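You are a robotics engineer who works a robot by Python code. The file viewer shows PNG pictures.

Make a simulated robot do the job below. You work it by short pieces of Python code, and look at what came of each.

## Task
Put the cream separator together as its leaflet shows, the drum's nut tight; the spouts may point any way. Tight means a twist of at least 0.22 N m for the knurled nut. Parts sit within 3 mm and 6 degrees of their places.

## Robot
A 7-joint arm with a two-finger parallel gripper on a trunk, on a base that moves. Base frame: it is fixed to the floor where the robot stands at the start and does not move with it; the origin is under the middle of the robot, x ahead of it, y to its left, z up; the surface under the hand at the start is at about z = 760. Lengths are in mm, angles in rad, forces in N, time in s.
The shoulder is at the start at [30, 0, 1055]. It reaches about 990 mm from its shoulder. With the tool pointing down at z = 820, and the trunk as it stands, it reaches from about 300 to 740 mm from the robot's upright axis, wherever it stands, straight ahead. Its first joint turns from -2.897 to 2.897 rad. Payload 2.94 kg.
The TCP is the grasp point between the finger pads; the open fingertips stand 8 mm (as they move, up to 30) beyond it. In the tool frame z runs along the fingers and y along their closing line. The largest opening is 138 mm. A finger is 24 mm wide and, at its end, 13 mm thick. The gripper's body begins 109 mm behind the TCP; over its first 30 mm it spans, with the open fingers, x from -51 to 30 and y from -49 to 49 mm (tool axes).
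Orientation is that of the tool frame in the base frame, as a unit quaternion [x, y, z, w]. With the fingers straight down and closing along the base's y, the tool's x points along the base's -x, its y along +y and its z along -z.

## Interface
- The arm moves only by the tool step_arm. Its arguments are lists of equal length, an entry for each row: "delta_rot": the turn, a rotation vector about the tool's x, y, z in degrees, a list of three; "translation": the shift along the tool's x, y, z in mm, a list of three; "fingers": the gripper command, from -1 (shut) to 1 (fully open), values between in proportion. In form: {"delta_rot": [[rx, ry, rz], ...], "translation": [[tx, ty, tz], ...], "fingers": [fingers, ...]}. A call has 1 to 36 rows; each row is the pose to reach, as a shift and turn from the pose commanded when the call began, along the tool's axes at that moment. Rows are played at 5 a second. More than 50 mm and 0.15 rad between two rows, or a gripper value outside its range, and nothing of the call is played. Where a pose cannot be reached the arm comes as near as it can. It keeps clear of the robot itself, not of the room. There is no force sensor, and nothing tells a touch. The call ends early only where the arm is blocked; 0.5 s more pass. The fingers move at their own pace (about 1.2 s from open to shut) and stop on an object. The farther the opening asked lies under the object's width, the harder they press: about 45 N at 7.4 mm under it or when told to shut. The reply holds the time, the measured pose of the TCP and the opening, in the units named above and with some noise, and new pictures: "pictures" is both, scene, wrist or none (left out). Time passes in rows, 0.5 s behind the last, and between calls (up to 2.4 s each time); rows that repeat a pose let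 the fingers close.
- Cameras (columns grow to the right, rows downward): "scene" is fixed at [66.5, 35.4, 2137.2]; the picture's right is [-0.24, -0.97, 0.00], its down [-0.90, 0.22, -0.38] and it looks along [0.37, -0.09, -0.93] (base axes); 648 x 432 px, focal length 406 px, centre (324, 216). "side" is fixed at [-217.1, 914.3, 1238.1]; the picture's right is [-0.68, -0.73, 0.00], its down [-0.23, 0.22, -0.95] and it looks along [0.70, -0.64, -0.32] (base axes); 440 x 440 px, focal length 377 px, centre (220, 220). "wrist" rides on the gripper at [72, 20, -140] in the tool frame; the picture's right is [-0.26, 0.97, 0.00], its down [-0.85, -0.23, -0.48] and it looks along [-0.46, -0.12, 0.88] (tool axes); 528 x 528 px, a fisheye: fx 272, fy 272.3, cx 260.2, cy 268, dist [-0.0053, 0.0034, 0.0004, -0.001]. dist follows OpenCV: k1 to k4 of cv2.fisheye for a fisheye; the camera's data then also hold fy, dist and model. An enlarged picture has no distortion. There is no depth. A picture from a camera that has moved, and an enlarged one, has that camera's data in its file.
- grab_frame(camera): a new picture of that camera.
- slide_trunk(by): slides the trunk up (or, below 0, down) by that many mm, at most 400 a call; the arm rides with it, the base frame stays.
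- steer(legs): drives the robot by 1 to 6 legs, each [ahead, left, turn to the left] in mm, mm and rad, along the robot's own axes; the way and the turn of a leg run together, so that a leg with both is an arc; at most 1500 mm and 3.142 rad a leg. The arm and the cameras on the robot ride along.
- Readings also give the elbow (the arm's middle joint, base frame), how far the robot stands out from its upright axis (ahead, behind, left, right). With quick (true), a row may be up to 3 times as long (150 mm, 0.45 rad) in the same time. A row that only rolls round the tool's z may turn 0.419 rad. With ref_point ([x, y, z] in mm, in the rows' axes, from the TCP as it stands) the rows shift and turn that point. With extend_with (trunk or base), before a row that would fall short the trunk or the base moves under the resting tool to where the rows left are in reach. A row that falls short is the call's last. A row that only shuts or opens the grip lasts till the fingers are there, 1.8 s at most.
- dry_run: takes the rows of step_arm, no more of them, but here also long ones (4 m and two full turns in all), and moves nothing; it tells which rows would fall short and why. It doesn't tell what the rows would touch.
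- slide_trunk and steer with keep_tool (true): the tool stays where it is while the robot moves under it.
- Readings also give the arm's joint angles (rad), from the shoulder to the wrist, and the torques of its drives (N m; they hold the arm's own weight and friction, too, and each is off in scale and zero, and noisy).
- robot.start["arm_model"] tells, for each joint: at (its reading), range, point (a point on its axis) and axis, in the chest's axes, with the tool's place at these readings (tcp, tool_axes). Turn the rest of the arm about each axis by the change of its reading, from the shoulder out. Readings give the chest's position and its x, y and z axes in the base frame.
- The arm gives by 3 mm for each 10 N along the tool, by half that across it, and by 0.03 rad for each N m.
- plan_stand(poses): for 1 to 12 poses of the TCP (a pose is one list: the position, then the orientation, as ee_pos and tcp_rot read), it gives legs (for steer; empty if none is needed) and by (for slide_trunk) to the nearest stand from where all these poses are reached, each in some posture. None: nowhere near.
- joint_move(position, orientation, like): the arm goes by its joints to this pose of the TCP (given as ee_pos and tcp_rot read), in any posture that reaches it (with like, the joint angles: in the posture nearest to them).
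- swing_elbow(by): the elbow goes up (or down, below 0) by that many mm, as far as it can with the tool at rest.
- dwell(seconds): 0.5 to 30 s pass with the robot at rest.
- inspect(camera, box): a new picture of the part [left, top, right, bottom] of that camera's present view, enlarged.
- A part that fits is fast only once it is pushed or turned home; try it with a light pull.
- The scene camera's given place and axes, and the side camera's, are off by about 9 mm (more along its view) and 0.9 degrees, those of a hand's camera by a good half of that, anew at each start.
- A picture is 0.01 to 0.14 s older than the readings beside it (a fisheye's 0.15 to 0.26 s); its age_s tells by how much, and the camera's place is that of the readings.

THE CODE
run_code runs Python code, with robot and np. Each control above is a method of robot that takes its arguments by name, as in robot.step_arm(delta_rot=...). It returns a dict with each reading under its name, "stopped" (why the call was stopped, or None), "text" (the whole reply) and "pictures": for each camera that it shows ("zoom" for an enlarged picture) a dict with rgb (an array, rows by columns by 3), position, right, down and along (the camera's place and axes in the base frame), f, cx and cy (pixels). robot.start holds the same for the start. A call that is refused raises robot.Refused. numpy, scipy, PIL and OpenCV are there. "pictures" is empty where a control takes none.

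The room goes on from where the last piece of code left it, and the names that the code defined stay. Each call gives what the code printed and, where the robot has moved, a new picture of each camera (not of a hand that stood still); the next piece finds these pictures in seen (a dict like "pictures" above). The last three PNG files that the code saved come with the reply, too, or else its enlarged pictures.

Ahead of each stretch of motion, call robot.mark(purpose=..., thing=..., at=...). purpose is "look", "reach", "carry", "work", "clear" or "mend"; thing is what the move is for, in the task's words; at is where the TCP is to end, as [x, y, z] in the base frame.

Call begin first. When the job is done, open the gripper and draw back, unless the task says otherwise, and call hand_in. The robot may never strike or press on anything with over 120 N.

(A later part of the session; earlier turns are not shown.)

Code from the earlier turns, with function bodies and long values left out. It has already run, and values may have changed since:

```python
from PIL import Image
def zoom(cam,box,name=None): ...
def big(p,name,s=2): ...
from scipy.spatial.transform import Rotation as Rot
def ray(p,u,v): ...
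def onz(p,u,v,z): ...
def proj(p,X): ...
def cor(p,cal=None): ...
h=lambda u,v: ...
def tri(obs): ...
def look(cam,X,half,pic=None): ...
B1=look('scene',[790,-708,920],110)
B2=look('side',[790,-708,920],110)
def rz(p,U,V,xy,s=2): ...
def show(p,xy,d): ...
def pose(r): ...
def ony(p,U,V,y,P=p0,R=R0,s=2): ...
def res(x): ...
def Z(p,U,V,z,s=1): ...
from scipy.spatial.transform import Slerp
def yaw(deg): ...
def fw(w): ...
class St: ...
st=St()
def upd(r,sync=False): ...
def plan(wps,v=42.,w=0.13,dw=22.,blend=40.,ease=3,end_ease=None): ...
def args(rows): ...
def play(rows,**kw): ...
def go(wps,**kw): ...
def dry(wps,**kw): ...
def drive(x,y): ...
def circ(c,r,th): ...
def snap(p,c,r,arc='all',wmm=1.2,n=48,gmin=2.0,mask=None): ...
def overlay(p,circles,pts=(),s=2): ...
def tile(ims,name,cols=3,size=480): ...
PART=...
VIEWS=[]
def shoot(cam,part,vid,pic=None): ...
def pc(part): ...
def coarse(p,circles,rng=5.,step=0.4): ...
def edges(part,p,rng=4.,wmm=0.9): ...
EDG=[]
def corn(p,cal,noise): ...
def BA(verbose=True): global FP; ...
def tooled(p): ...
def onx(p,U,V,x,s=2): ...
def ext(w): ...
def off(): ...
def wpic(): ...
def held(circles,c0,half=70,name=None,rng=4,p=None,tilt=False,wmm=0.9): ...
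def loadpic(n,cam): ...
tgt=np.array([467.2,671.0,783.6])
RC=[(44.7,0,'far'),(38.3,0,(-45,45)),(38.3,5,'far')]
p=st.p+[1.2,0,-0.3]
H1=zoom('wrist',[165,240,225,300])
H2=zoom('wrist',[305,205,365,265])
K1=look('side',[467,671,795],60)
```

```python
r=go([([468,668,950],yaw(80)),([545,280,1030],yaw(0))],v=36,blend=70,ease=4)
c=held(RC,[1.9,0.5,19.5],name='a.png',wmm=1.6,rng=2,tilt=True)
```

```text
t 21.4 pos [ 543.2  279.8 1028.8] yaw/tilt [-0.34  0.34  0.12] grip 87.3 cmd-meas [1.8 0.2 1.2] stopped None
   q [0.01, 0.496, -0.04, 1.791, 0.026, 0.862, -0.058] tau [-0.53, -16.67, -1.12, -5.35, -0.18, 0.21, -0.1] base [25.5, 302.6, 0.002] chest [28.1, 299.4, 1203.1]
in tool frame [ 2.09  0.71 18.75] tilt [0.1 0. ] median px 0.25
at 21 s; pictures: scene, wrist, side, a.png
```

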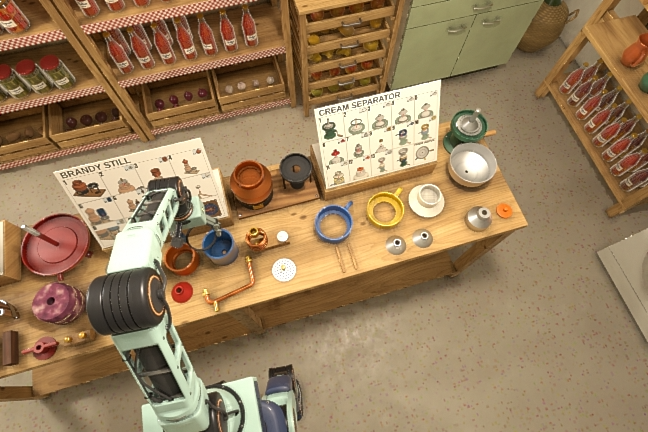

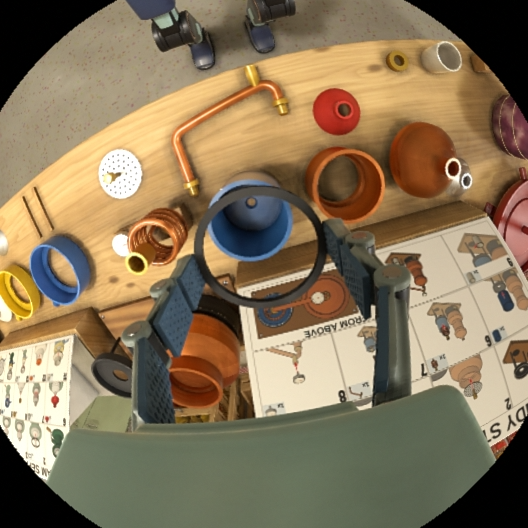

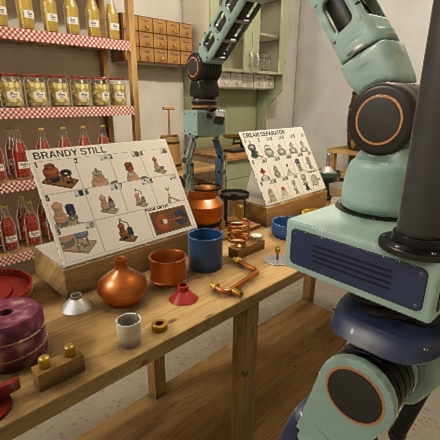

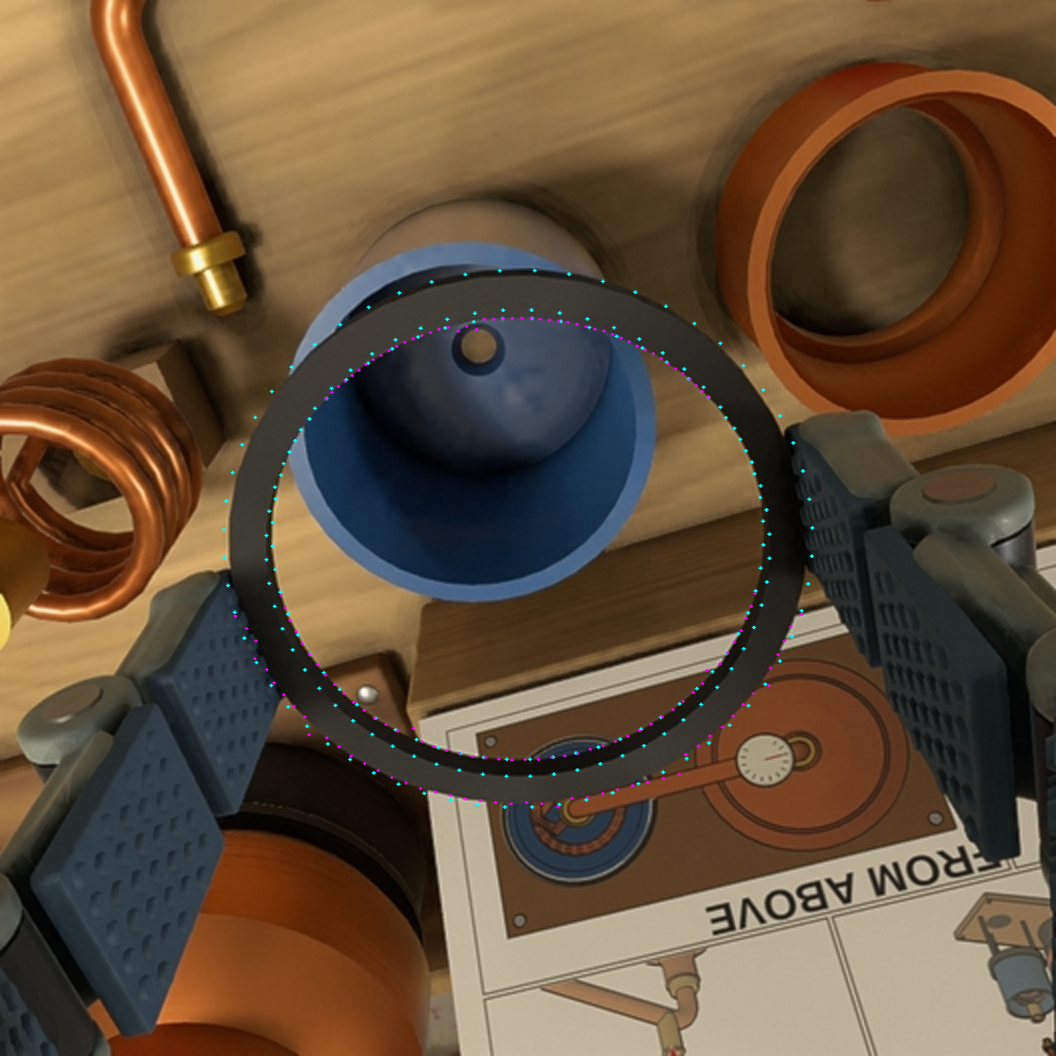

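```python
def drive(x,y):
    bx,by,_=st.r['chest position'];ax=st.r['chest axes'][0];bh=np.arctan2(ax[1],ax[0])
    d=Rot.from_euler('z',-bh).apply([x-bx,y-by,0])
    r=robot.steer(legs=[[float(d[0]),float(d[1]),float(-bh) if abs(bh)>0.012 else 0.]]);upd(r,True);return r
r=drive(97,-680)
print(r['chest axes'],r['stands out'])
c=held(RC,[1.9,0.5,19.5],wmm=1.6,rng=2,tilt=True)
PART['base']=dict(xy=np.array([792.3,-705.3]),half=80,c=[[65.8,891,'far'],[62.3,891,'near'],[46,886.5,'far'],[36,892,'far']])
wp=wpic()
ims=[]
for n in ['base','hood','white','disc3','disc2']:
    p=shoot('wrist',n,'w3',wp);ims.append(overlay(p,pc(n)))
tile(ims,'a.png')
Image.fromarray(overlay(B1,pc('base'))).save('b.png')
Image.fromarray(overlay(B2,pc('base'))).save('c.png')
```

```text
t 30.2 pos [ 616.5 -692.  1028.7] yaw/tilt [ 0.34  0.34 -0.  ] grip 87.3 cmd-meas [0. 0. 0.] stopped None
   q [0.009, 0.494, -0.042, 1.792, 0.024, 0.862, -0.058] tau [-0.31, -17.66, -0.64, -5.48, -0.1, 0.06, -0.09] base [101.5, -677.4, 0.008] chest [100.2, -677.0, 1202.6]
[[1.0, 0.0077, 0.0004], [-0.0077, 1.0, 0.0005], [-0.0004, -0.0005, 1.0]] [567.0, 283.0, 283.0, 283.0]
in tool frame [ 2.09  0.67 18.86] tilt [ 0.2 -0.2] median px 0.27
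at 30 s; pictures: scene, wrist, side, a.png, b.png, c.png
```

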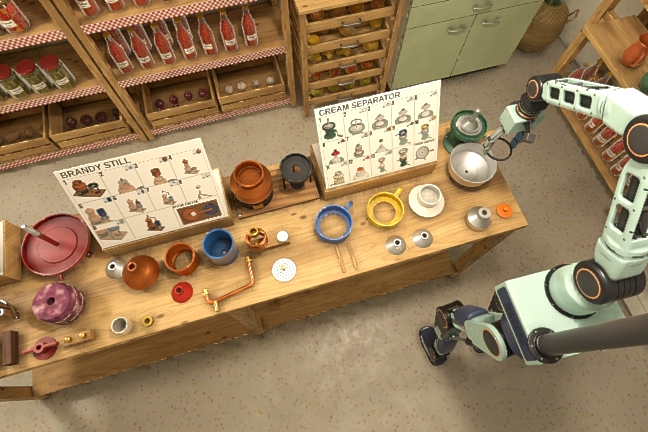

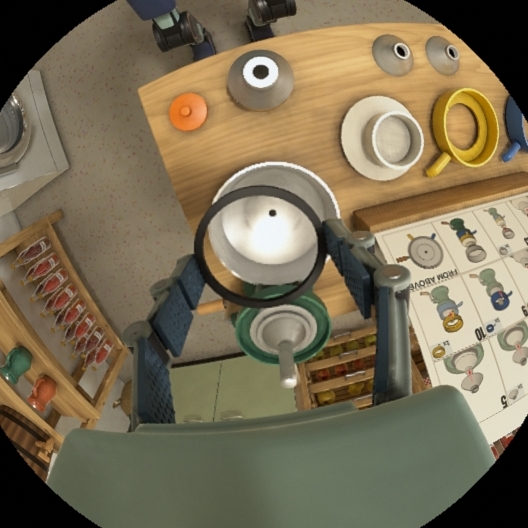

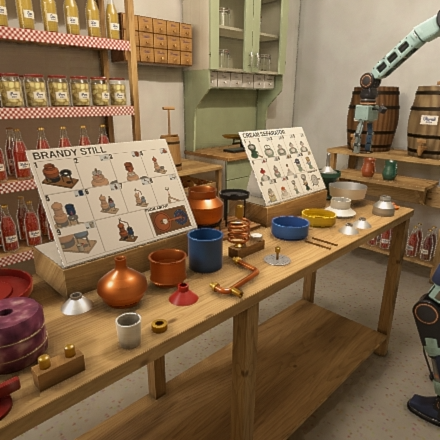

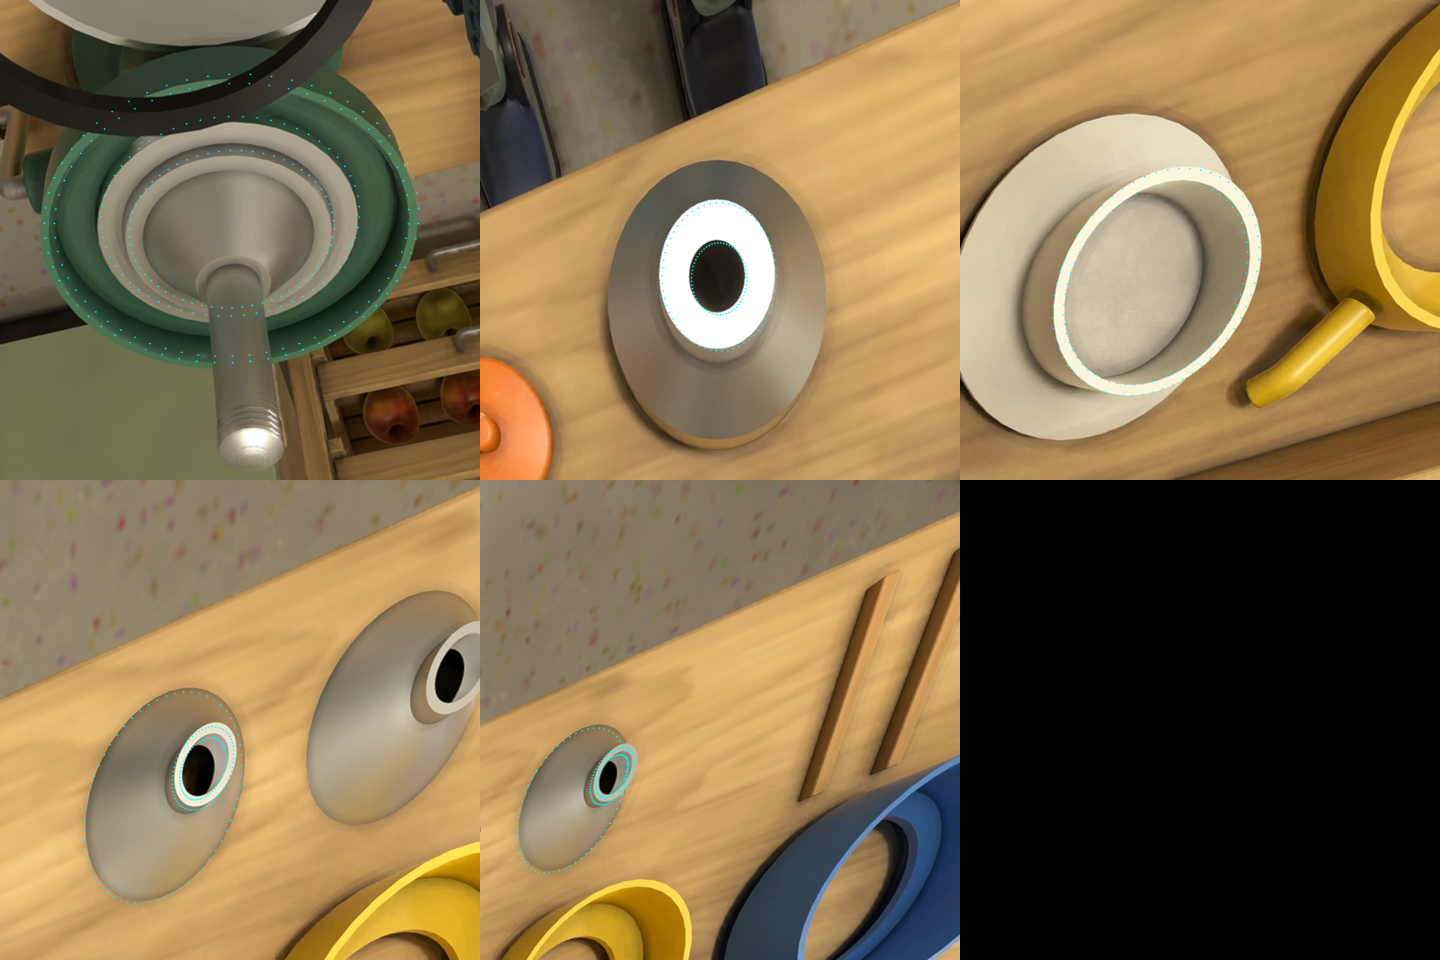

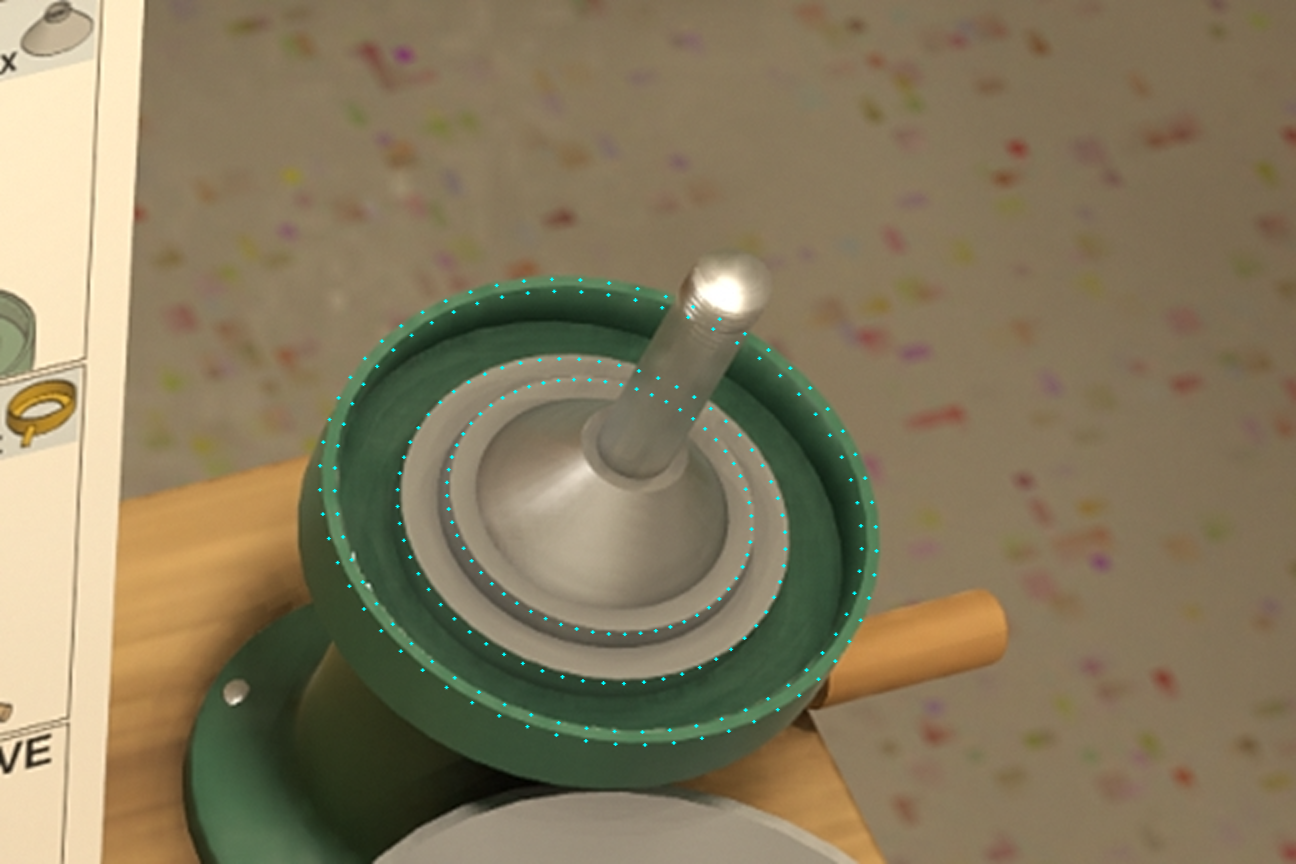

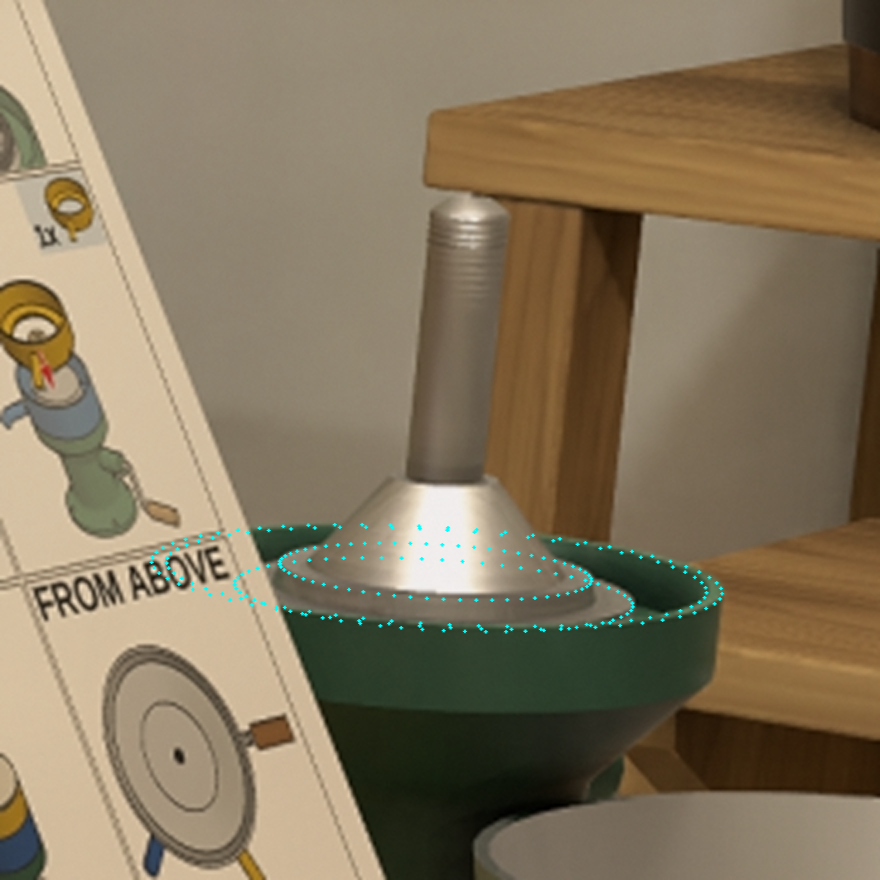

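```python
PART['base']['c']=[[65.8,891.7,'all'],[62.3,891.7,'all'],[46,887.5,'all'],[36.3,892.9,(-120,120)],[29.7,892.9,(-110,110)],[12.3,914.7,'near']]
VIEWS+= [('base',B1,'scene')];B1['vid']='scene'
r=go([([794,-706,1022],yaw(0))],v=36,ease=3,end_ease=4)
wp=wpic();ims=[]
for n in ['base','white','hood']:
    p=shoot('wrist',n,'w4',wp);ims.append(overlay(p,pc(n)))
Image.fromarray(ims[0]).save('a.png');tile(ims[1:],'b.png',cols=2)
c=held(RC,[1.9,0.5,19.5],wmm=1.6,rng=2,tilt=True)
```

```text
t 32.1 pos [ 793.5 -707.8 1021.6] yaw/tilt [-0.34 -0.11 -0.23] grip 87.3 cmd-meas [0.5 1.8 0.4] stopped None
   q [0.037, 0.991, -0.04, 0.901, 0.03, 1.248, -0.054] tau [-0.81, -25.37, -0.44, -6.49, -0.11, 0.02, 0.0] base [101.5, -677.3, 0.008] chest [100.5, -676.5, 1202.6]
Traceback (most recent call last):
  File "code32", line 7, in <module>
    p=shoot('wrist',n,'w4',wp);ims.append(overlay(p,pc(n)))
  File "code15", line 60, in shoot
    d=PART[part];p=look(cam,[*d['xy'],d['c'][0][1]-5],d['half'],pic);VIEWS.append((part,p,vid));return p
                   ~~~~^^^^^^^^^^^^^^^^^^^^^^^^^^^^^^^^^^^^^^^^^^^^^
  File "code7", line 11, in look
    p=zoom(cam,[int(round(b)) for b in box]);p['cam']=cam
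  File "code1", line 9, in zoom
    r=robot.inspect(camera=cam,box=box)
Refused: -3 is not a number from 0 to 528
at 32 s; pictures: scene, wrist, side, 138_zoom.png, 139_zoom.png
```

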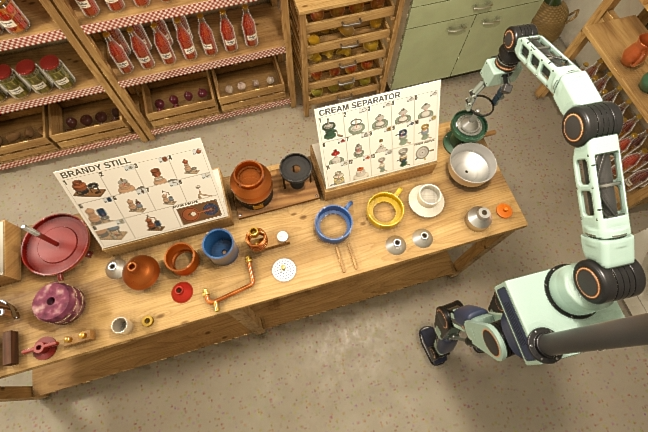

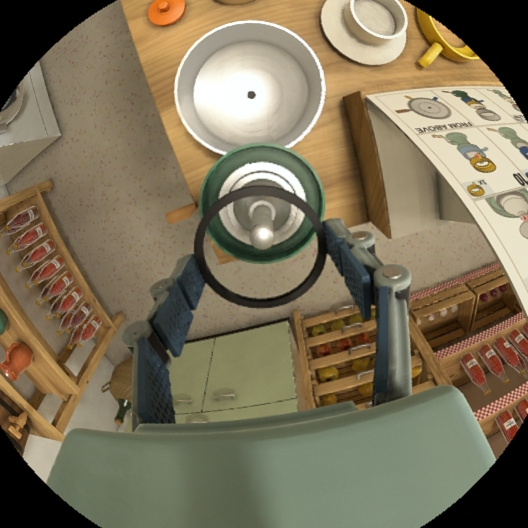

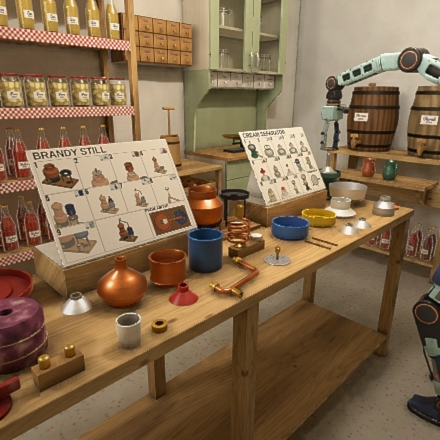

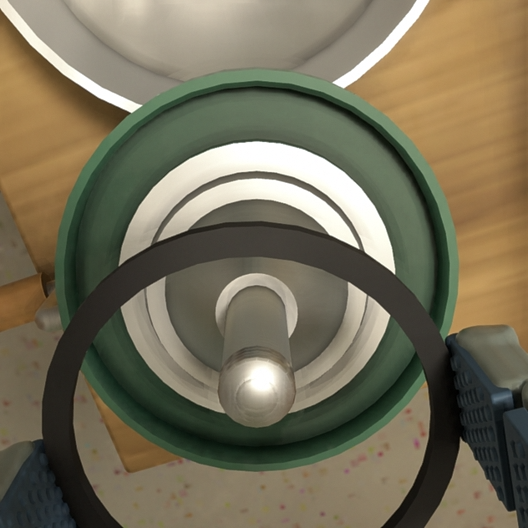

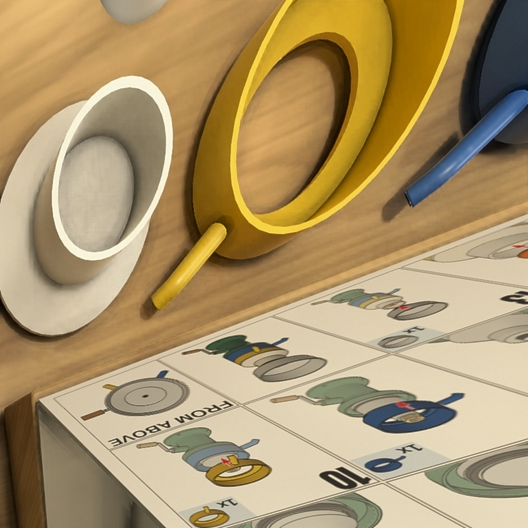

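```python
keep=[i for i,(n,p,v) in enumerate(VIEWS) if n!='ring']
EDG=[EDG[i] for i in keep if i<len(EDG)];VIEWS=[VIEWS[i] for i in keep];PART.pop('ring')
for part,p,vid in VIEWS: p['vid']=vid
def newedges():
    for part,p,vid in VIEWS[len(EDG):]:
        p['vid']=vid
        e,sh=edges(part,p);EDG.append(e);print(part,vid,sh[:2].round(1),[len(k) for k in e],end=' | ')
    print()
newedges();BA()
i=[k for k,(n,p,v) in enumerate(VIEWS) if n=='base' and v=='w4'][0]
Image.fromarray(overlay(VIEWS[i][1],pc('base'),EDG[i])).save('a.png')
```

```text
base w3 [ 1.2 -1.6] [30, 26, 30, 32, 32, 32] | hood w3 [-0.8 -0.4] [32, 32] | white w3 [-0.   0.4] [32, 32] | disc3 w3 [-1.2  0.8] [32, 32, 32] | disc2 w3 [-1.2  1.6] [32, 32, 32] | base scene [ 0.4 -0.8] [32, 32, 31, 32, 32, 32] | base w4 [-0. -2.] [31, 30, 30, 28, 28, 32] | white w4 [-0.8 -0.8] [32, 32] | 
scene [ 0.04  0.67 -0.25] [-5.3 -6.9  2.1] [1.9 1.8 0.9]
side [ 0.39 -0.53 -0.66] [-1.2 -0.5  7.5] [0.7 1.2 0.8]
wrist [ 0.17 -0.12 -0.01] [ 0.5 -0.5 -1.1] [0.2 0.4 0.8]
fingers [ 11.6  70.1   8.  -25.5  13.4  83.2 -28.7] cost 85.9
w0 [ 0.2 -0.3 -0.5] [0.26 0.03 0.09] ; w1 [0.5 1.8 1.3] [-0.76  0.53  0.03] ; w2 [ 0.7 -0.9 -0.8] [ 0.77 -0.27  0.25] ; w3 [-0.8  0.1 -0.1] [ 0.03 -0.13 -0.71] ; w4 [ 0.1 -0.2  0.4] [0.09 0.18 0.18] ; 
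nut [389.1 537.1] [0.4 0.4] [(9.4, 775.2), (16.7, 775.2)] 0.8
red [459.4 420.5] [0.4 0.4] [(9.7, 797.1), (13.0, 797.1), (37.0, 760.1)] 0.8
disc1 [596.2 631.5] [0.5 0.5] [(9.7, 790.1), (13.0, 790.1), (37.0, 760.0)] 0.8
disc2 [ 447.9 -336. ] [0.4 0.4] [(9.7, 790.1), (13.1, 790.1), (37.0, 760.0)] 0.8
disc3 [ 449.8 -437.7] [0.5 0.4] [(9.7, 790.1), (13.0, 790.1), (37.0, 760.0)] 0.8
cup [387.6 608.4] [0.4 0.4] [(25.0, 815.3), (21.9, 815.3)] 0.8
copper [549.2 535.3] [0.5 0.4] [(14.0, 872.1), (10.5, 872.1)] 0.8
white [ 582.9 -495.6] [0.5 0.4] [(40.0, 828.4), (35.7, 828.4)] 0.8
hood [ 467.3 -652.8] [0.5 0.4] [(9.7, 837.3), (20.0, 837.3)] 0.9
base [ 792.3 -707.2] [0.6 0.4] [(66.0, 892.6), (62.8, 892.6), (46.0, 888.7), (36.0, 893.6), (30.0, 893.6), (12.6, 915.8)] 0.9
{'ring': array([473.9, 656.4, 763.7]), 'bowl': array([ 659.7, -684.5,  845.5]), 'spindle': array([ 792.2, -706.6,  978. ]), 'cone': array([ 792.3, -706.8,  915.3])}
worst [('nut', 'w2', 1, 0.22), ('base', 'w3', 1, 0.18), ('nut', 'scene', 1, 0.16), ('nut', 'w1', 1, 0.14), ('nut', 'side', 1, 0.11), ('nut', 'w2', 0, 0.09)]
at 32 s; pictures: a.png
```

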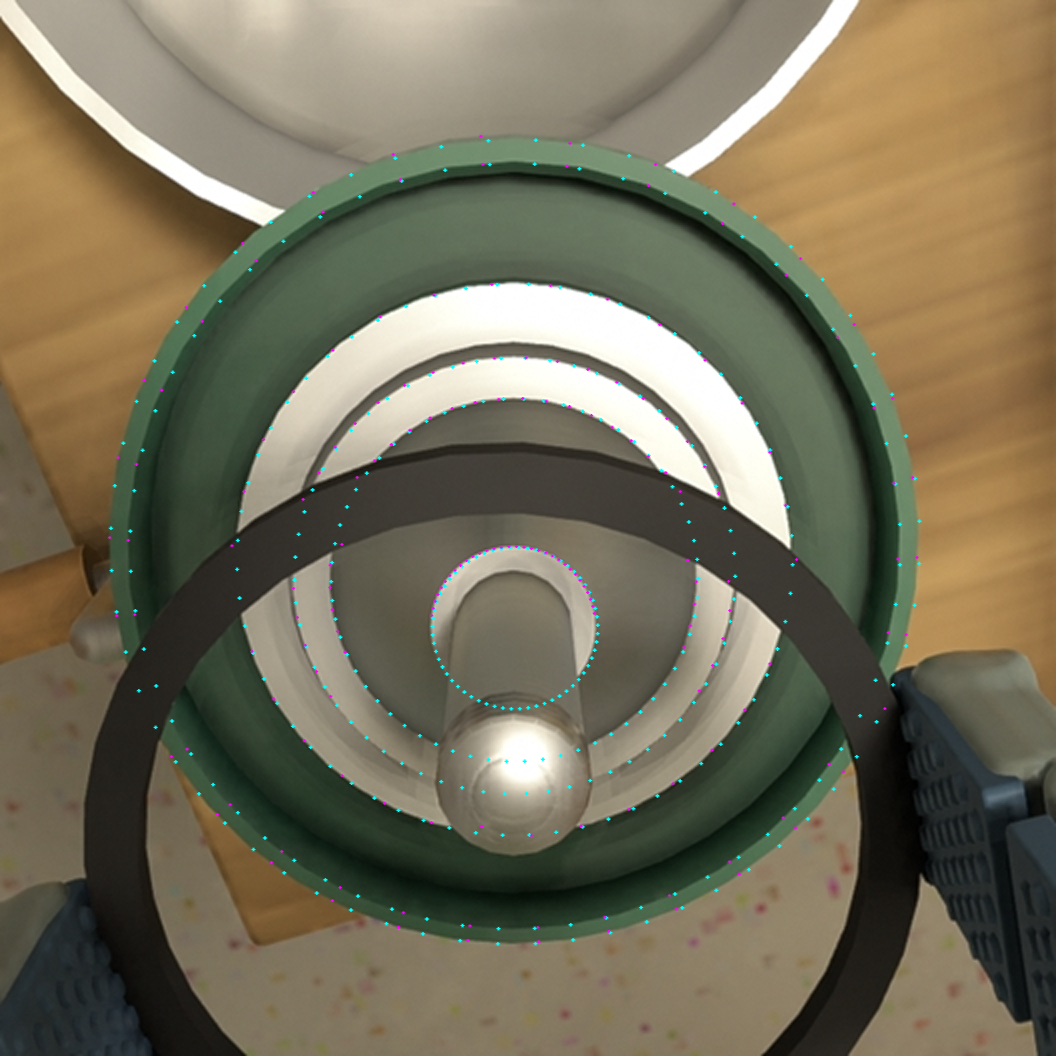

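```python
AX=np.array([792.3,-707.2])
def intool(X): P,R=pose(st.r);return R.inv().apply(np.asarray(X,float)-P)
cr=held(RC,[2.0,0.6,19.3],wmm=1.6,rng=2)
tgt=np.array([794.4,-707.9,922])
r=go([(tgt+[0.3,0.8,0],)],v=30,end_ease=4)
cr=held(RC,[2.0,0.6,19.3],wmm=1.6,rng=2,name='a.png',half=80)
BC=[(66,1,(-60,60)),(62.8,1,(-60,60)),(66,1,(120,240)),(30,0,(-110,110)),(12.6,-22.2,'near')]
cb=held(BC,intool([*AX,893.6]),name='b.png',half=80,rng=2);print(intool([*AX,893.6]))
```

```text
in tool frame [ 2.16  0.71 18.78] tilt [ 0. -0.] median px 0.24
t 33.7 pos [ 794.8 -707.8  921.2] yaw/tilt [-0.34 -0.11 -0.23] grip 87.3 cmd-meas [-0.1  0.7  0.8] stopped None
   q [0.04, 1.126, -0.035, 0.934, 0.031, 1.08, -0.058] tau [-0.51, -26.59, -0.62, -5.73, -0.07, 0.01, -0.1] base [101.5, -677.3, 0.008] chest [100.9, -676.4, 1202.6]
in tool frame [ 1.8   0.72 20.28] tilt [ 0. -0.] median px 0.75
in tool frame [ 3.93  3.22 30.78] tilt [0. 0.] median px 0.26
[ 2.55907797  0.69520747 27.59235051]
at 34 s; pictures: scene, wrist, side, a.png, b.png
```

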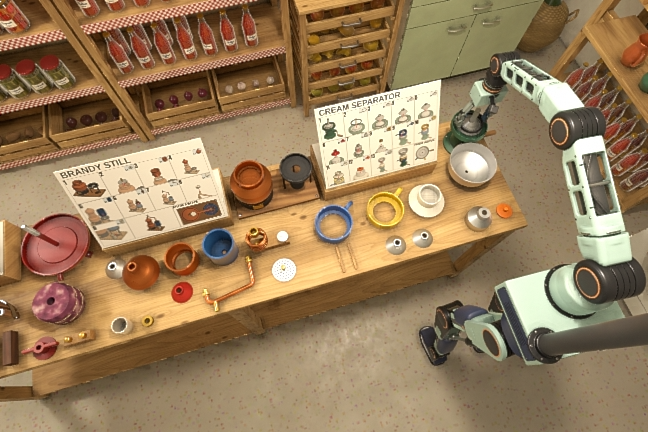

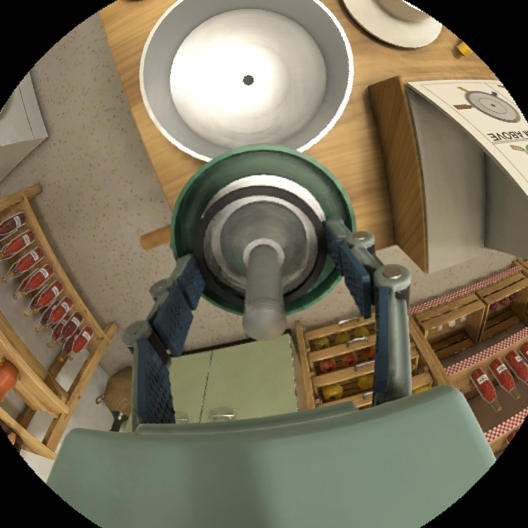

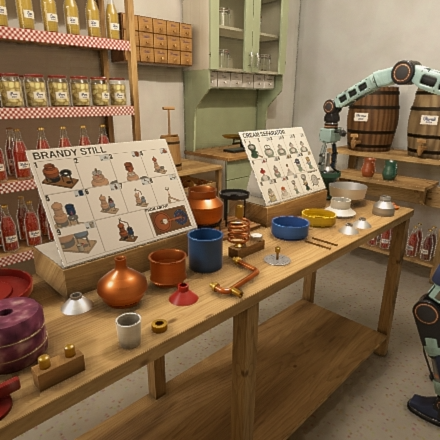

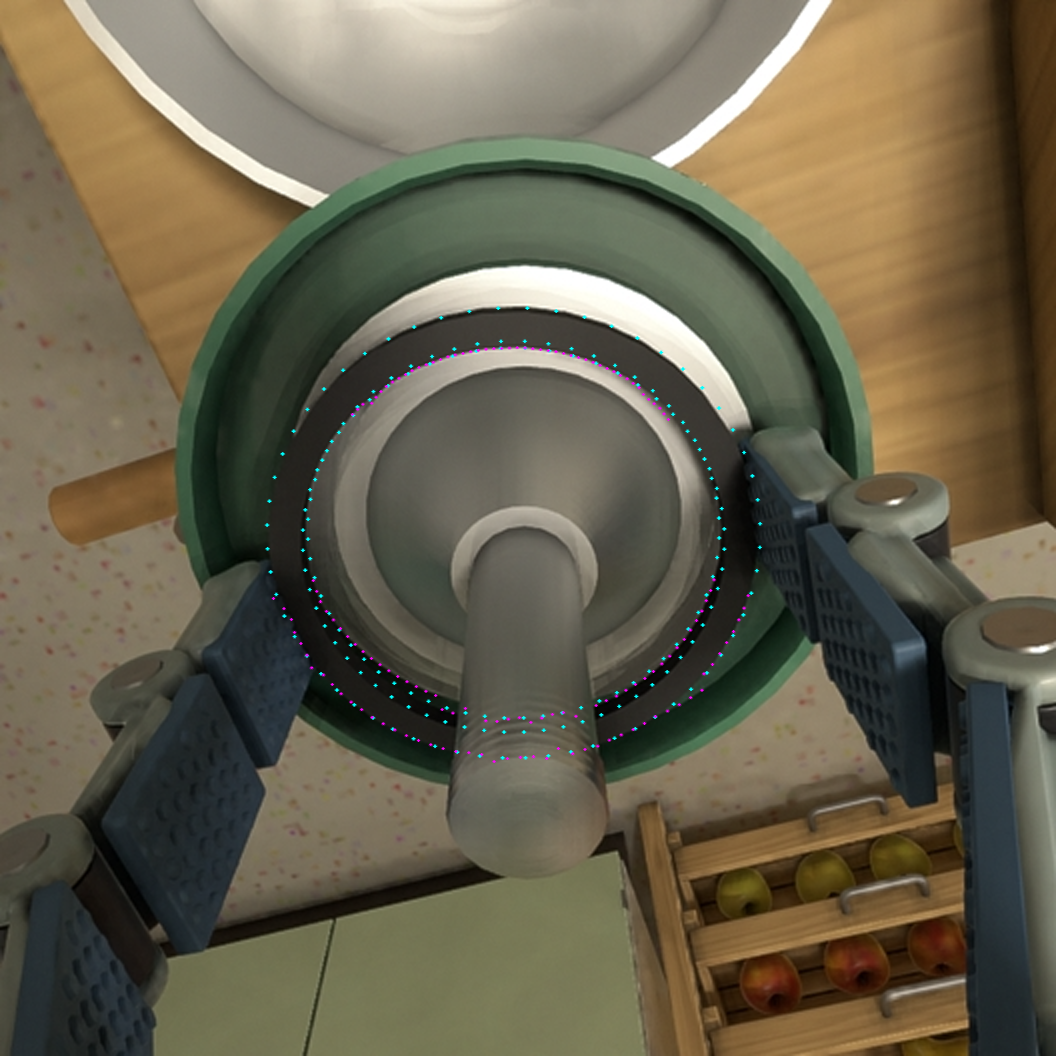

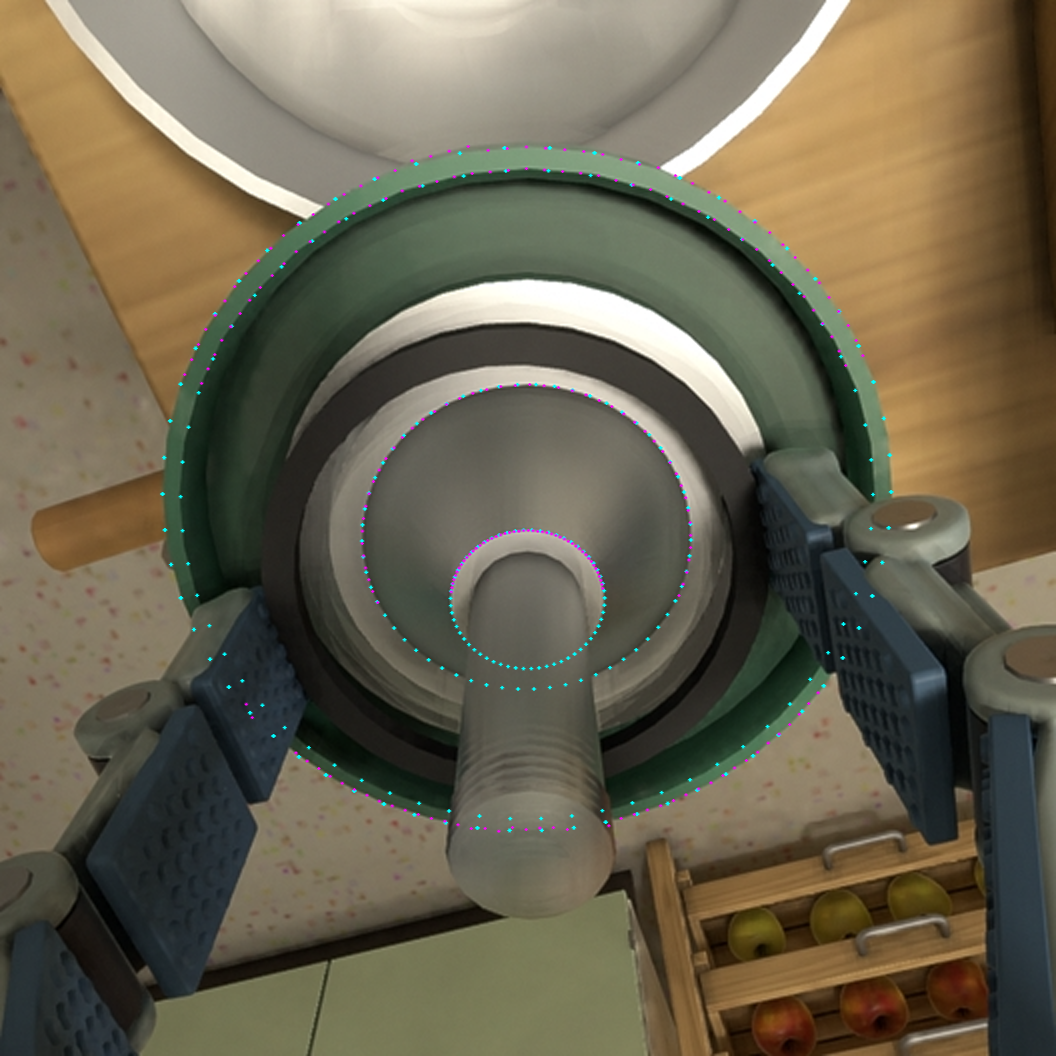

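```python
g=robot.grab_frame(camera='wrist');print(g['text'],g['taken'],{k:v for k,v in g['pictures']['wrist'].items() if k in('position','age_s')})
cb=held(BC,intool([*AX,893.6]),half=80,rng=3)
r=upd(robot.dwell(seconds=0.5))
cb=held(BC,intool([*AX,893.6]),half=80,rng=3);print(intool([*AX,893.6]))
```

```text
taken  {'position': array([ 722.1, -689.1, 1061.1]), 'age_s': 0.198}
in tool frame [ 3.93  3.22 30.78] tilt [0. 0.] median px 0.27
t 34.2 pos [ 794.9 -707.7  921.7] yaw/tilt [-0.34 -0.23 -0.23] grip 87.3 cmd-meas [-0.2  0.6  0.3] stopped None
   q [0.04, 1.124, -0.035, 0.935, 0.031, 1.079, -0.056] tau [-0.63, -25.81, -0.74, -6.55, -0.11, 0.15, -0.18] base [101.5, -677.3, 0.008] chest [100.9, -676.4, 1202.6]
in tool frame [ 3.94  3.36 29.09] tilt [0. 0.] median px 0.31
[ 2.71566363  0.59642736 28.08717582]
at 34 s; pictures: scene, wrist, side, 151_zoom.png, 154_zoom.png
```

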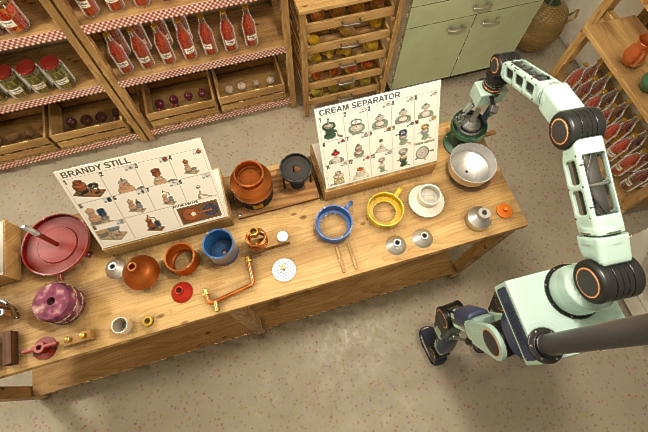

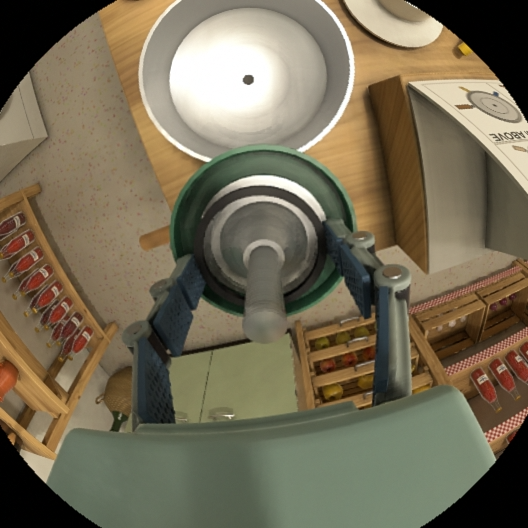

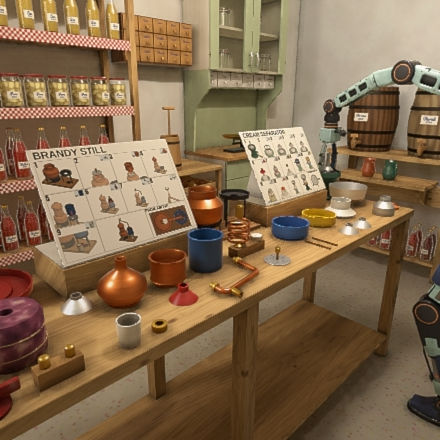

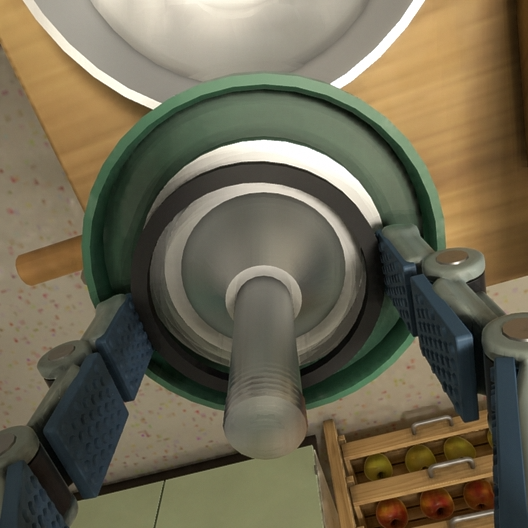

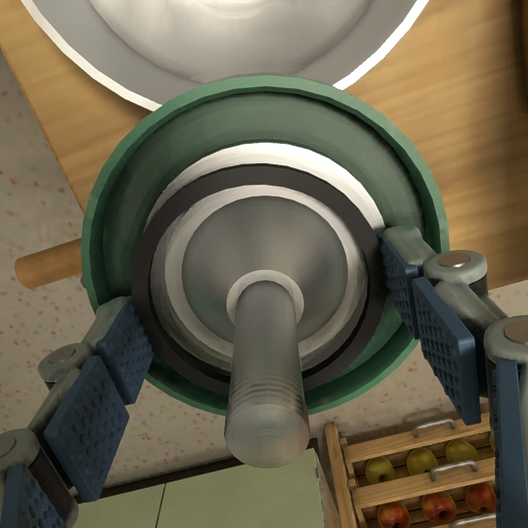

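```python
def plan(wps,v=42.,w=0.13,dw=22.,blend=40.,head=(.3,.65),tail=(.65,.35,.12,.02)):
    P=[st.p];Rs=[st.R];Ws=[st.w]
    for wp in wps:
        P.append(np.array(wp[0],float));Rs.append(wp[1] if len(wp)>1 and wp[1] is not None else Rs[-1]);Ws.append(wp[2] if len(wp)>2 and wp[2] is not None else Ws[-1])
    n=len(P)-1
    vs=v if np.ndim(v) else [v]*n
    L=[np.linalg.norm(P[i+1]-P[i]) for i in range(n)]
    sl=Slerp(np.arange(n+1),Rot.concatenate(Rs))
    U=np.linspace(0,n,400*n+1)
    X=np.stack([np.interp(U,np.arange(n+1),[p[k] for p in P]) for k in range(3)],1)
    bl=blend if np.ndim(blend) else [blend]*n
    for i in range(1,n):
        b=min(bl[i-1],L[i-1]*.5,L[i]*.5)
        if b<0.5: continue
        u0=i-b/L[i-1];u1=i+b/L[i]
        A=P[i]+(P[i-1]-P[i])*b/L[i-1];B=P[i]+(P[i+1]-P[i])*b/L[i]
        m=(U>u0)&(U<u1);t=np.where(U[m]<i,(U[m]-u0)/(i-u0)*.5,.5+.5*(U[m]-i)/(u1-i))[:,None]
        X[m]=(1-t)**2*A+2*t*(1-t)*P[i]+t**2*B
    RR=sl(U);W=np.interp(U,np.arange(n+1),Ws)
    vv=np.array(vs)[np.minimum(U[:-1].astype(int),n-1)]
    c=np.maximum.reduce([np.linalg.norm(np.diff(X,axis=0),axis=1)/vv,(RR[1:]*RR[:-1].inv()).magnitude()/w,np.abs(np.diff(W))/dw])+1e-9
    C=np.r_[0,np.cumsum(c)]
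    m=max(0,int(np.ceil(C[-1]-sum(head)-sum(tail))))
    sp=np.r_[head,np.ones(m),tail]
    s=np.cumsum(sp)/sp.sum()*C[-1]
    u=np.clip(np.interp(s,C,U),0,n)
    return [(np.array([np.interp(a,U,X[:,j]) for j in range(3)]),sl(a),float(np.interp(a,U,W))) for a in u]
p=st.p+[-1.8,2.7,0]
r=go([(p+[0,0,-2],),(p+[0,0,-8.5],)],v=2.5,blend=1,head=(.7,),tail=(.5,.1))
cb=held(BC,intool([*AX,893.6])+[1,2.5,1],half=75,rng=3,name='a.png');print(intool([*AX,893.6]))
cr=held(RC,[2.0,0.6,19.3],wmm=1.6,rng=2)
```

```text
t 35.5 pos [ 792.7 -705.3  913.3] yaw/tilt [-0.34 -0.23 -0.23] grip 87.3 cmd-meas [0.2 0.9 0.2] stopped None
   q [0.035, 1.129, -0.035, 0.949, 0.031, 1.059, -0.052] tau [-0.55, -25.29, -0.48, -6.01, -0.03, -0.02, -0.11] base [101.5, -677.3, 0.008] chest [100.8, -676.4, 1202.6]
in tool frame [ 2.14  0.08 21.35] tilt [0. 0.] median px 0.31
[ 0.46764005 -1.8237915  19.7057123 ]
in tool frame [-0.88 -0.85 24.38] tilt [ 0. -0.] median px 0.45
at 36 s; pictures: scene, wrist, side, a.png
```

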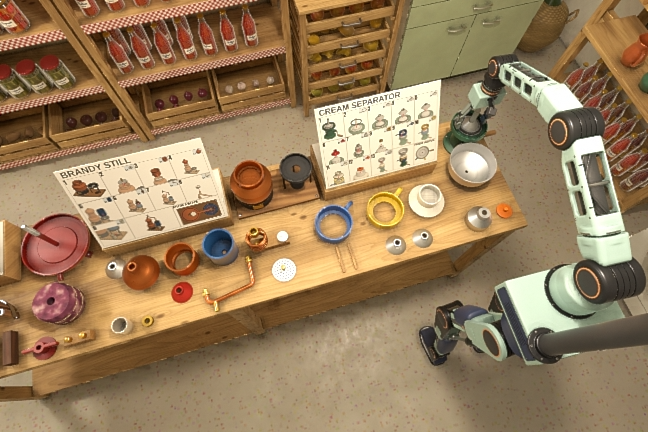

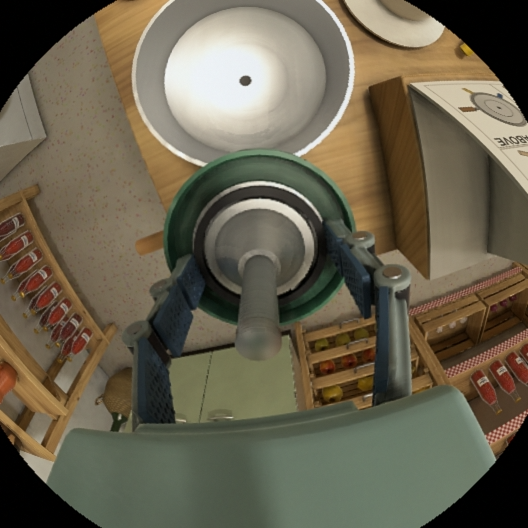

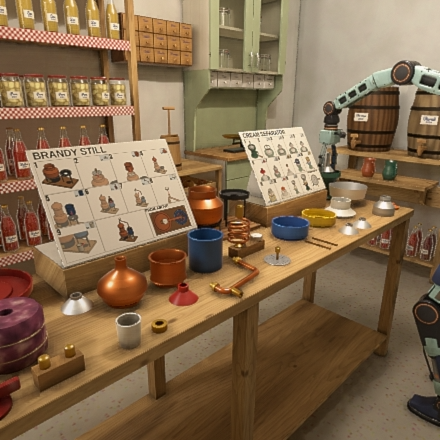

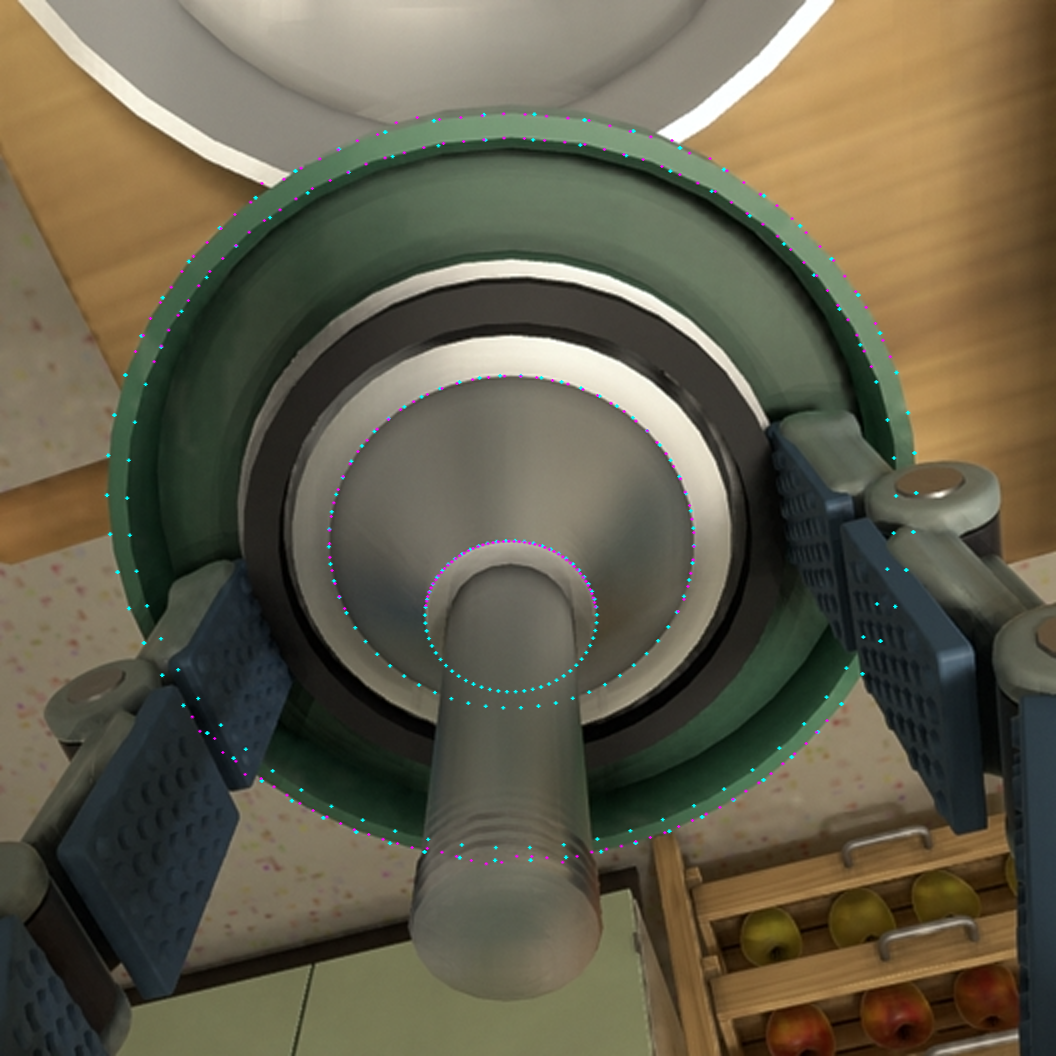

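```python
robot.mark(purpose='clear',thing='rubber ring',at=[792,-706,1025])
p=st.p+[0,-0.3,-0.8]
rows=[(p,st.R,86.5),(p,st.R,94.),(p,st.R,94.)]
def chain(first,wps,**kw):
    """rows 'first' followed by a planned path from their end"""
    sv=(st.p,st.R,st.w);st.p,st.R,st.w=first[-1];rest=plan(wps,**kw);st.p,st.R,st.w=sv;return first+rest
r=play(chain(rows,[(p+[0,0,20],),(p+[0,0,112],)],v=[18,40],tail=(.6,.25)))
wp=wpic();q=look('wrist',[*AX,893],70,wp);big(q,'a.png')
robot.mark(purpose='reach',thing='first steel disc',at=[450,-438,814])
r=go([([690,-670,1015],),([450,-438,930],None,48),([450,-438,850],None,44)],blend=60,v=[44,44,30])
DC=[(9.75,0,'all'),(13.05,0,'all'),(37,30,(-100,100))]
X=[*PART['disc3']['xy'],790.1];c=held(DC,intool(X),half=50,name='b.png');print(intool(X))
```

```text
t 37.9 pos [ 792.8 -705.9 1026.2] yaw/tilt [-0.34 -0.23 -0.23] grip 94.1 cmd-meas [ 0.1  1.2 -1.5] stopped None
   q [0.035, 0.983, -0.037, 0.906, 0.028, 1.248, -0.051] tau [0.03, -24.32, -0.23, -6.64, -0.03, 0.19, -0.09] base [101.5, -677.3, 0.008] chest [100.9, -676.4, 1202.5]
t 41.6 pos [ 450.6 -439.2  849.3] yaw/tilt [-0.23 -0.11 -0.11] grip 44.8 cmd-meas [-0.6  1.2  0.7] stopped None
   q [-0.642, 0.735, -0.01, 2.121, 0.014, 0.286, 0.632] tau [-0.7, -16.56, -1.16, -1.6, -0.12, 0.03, -0.04] base [101.5, -677.3, 0.008] chest [100.9, -676.4, 1202.6]
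in tool frame [ 1.76  2.68 60.85] tilt [0. 0.] median px 0.2
[ 0.90218121  1.6105459  59.19521419]
at 42 s; pictures: scene, wrist, side, a.png, b.png
```

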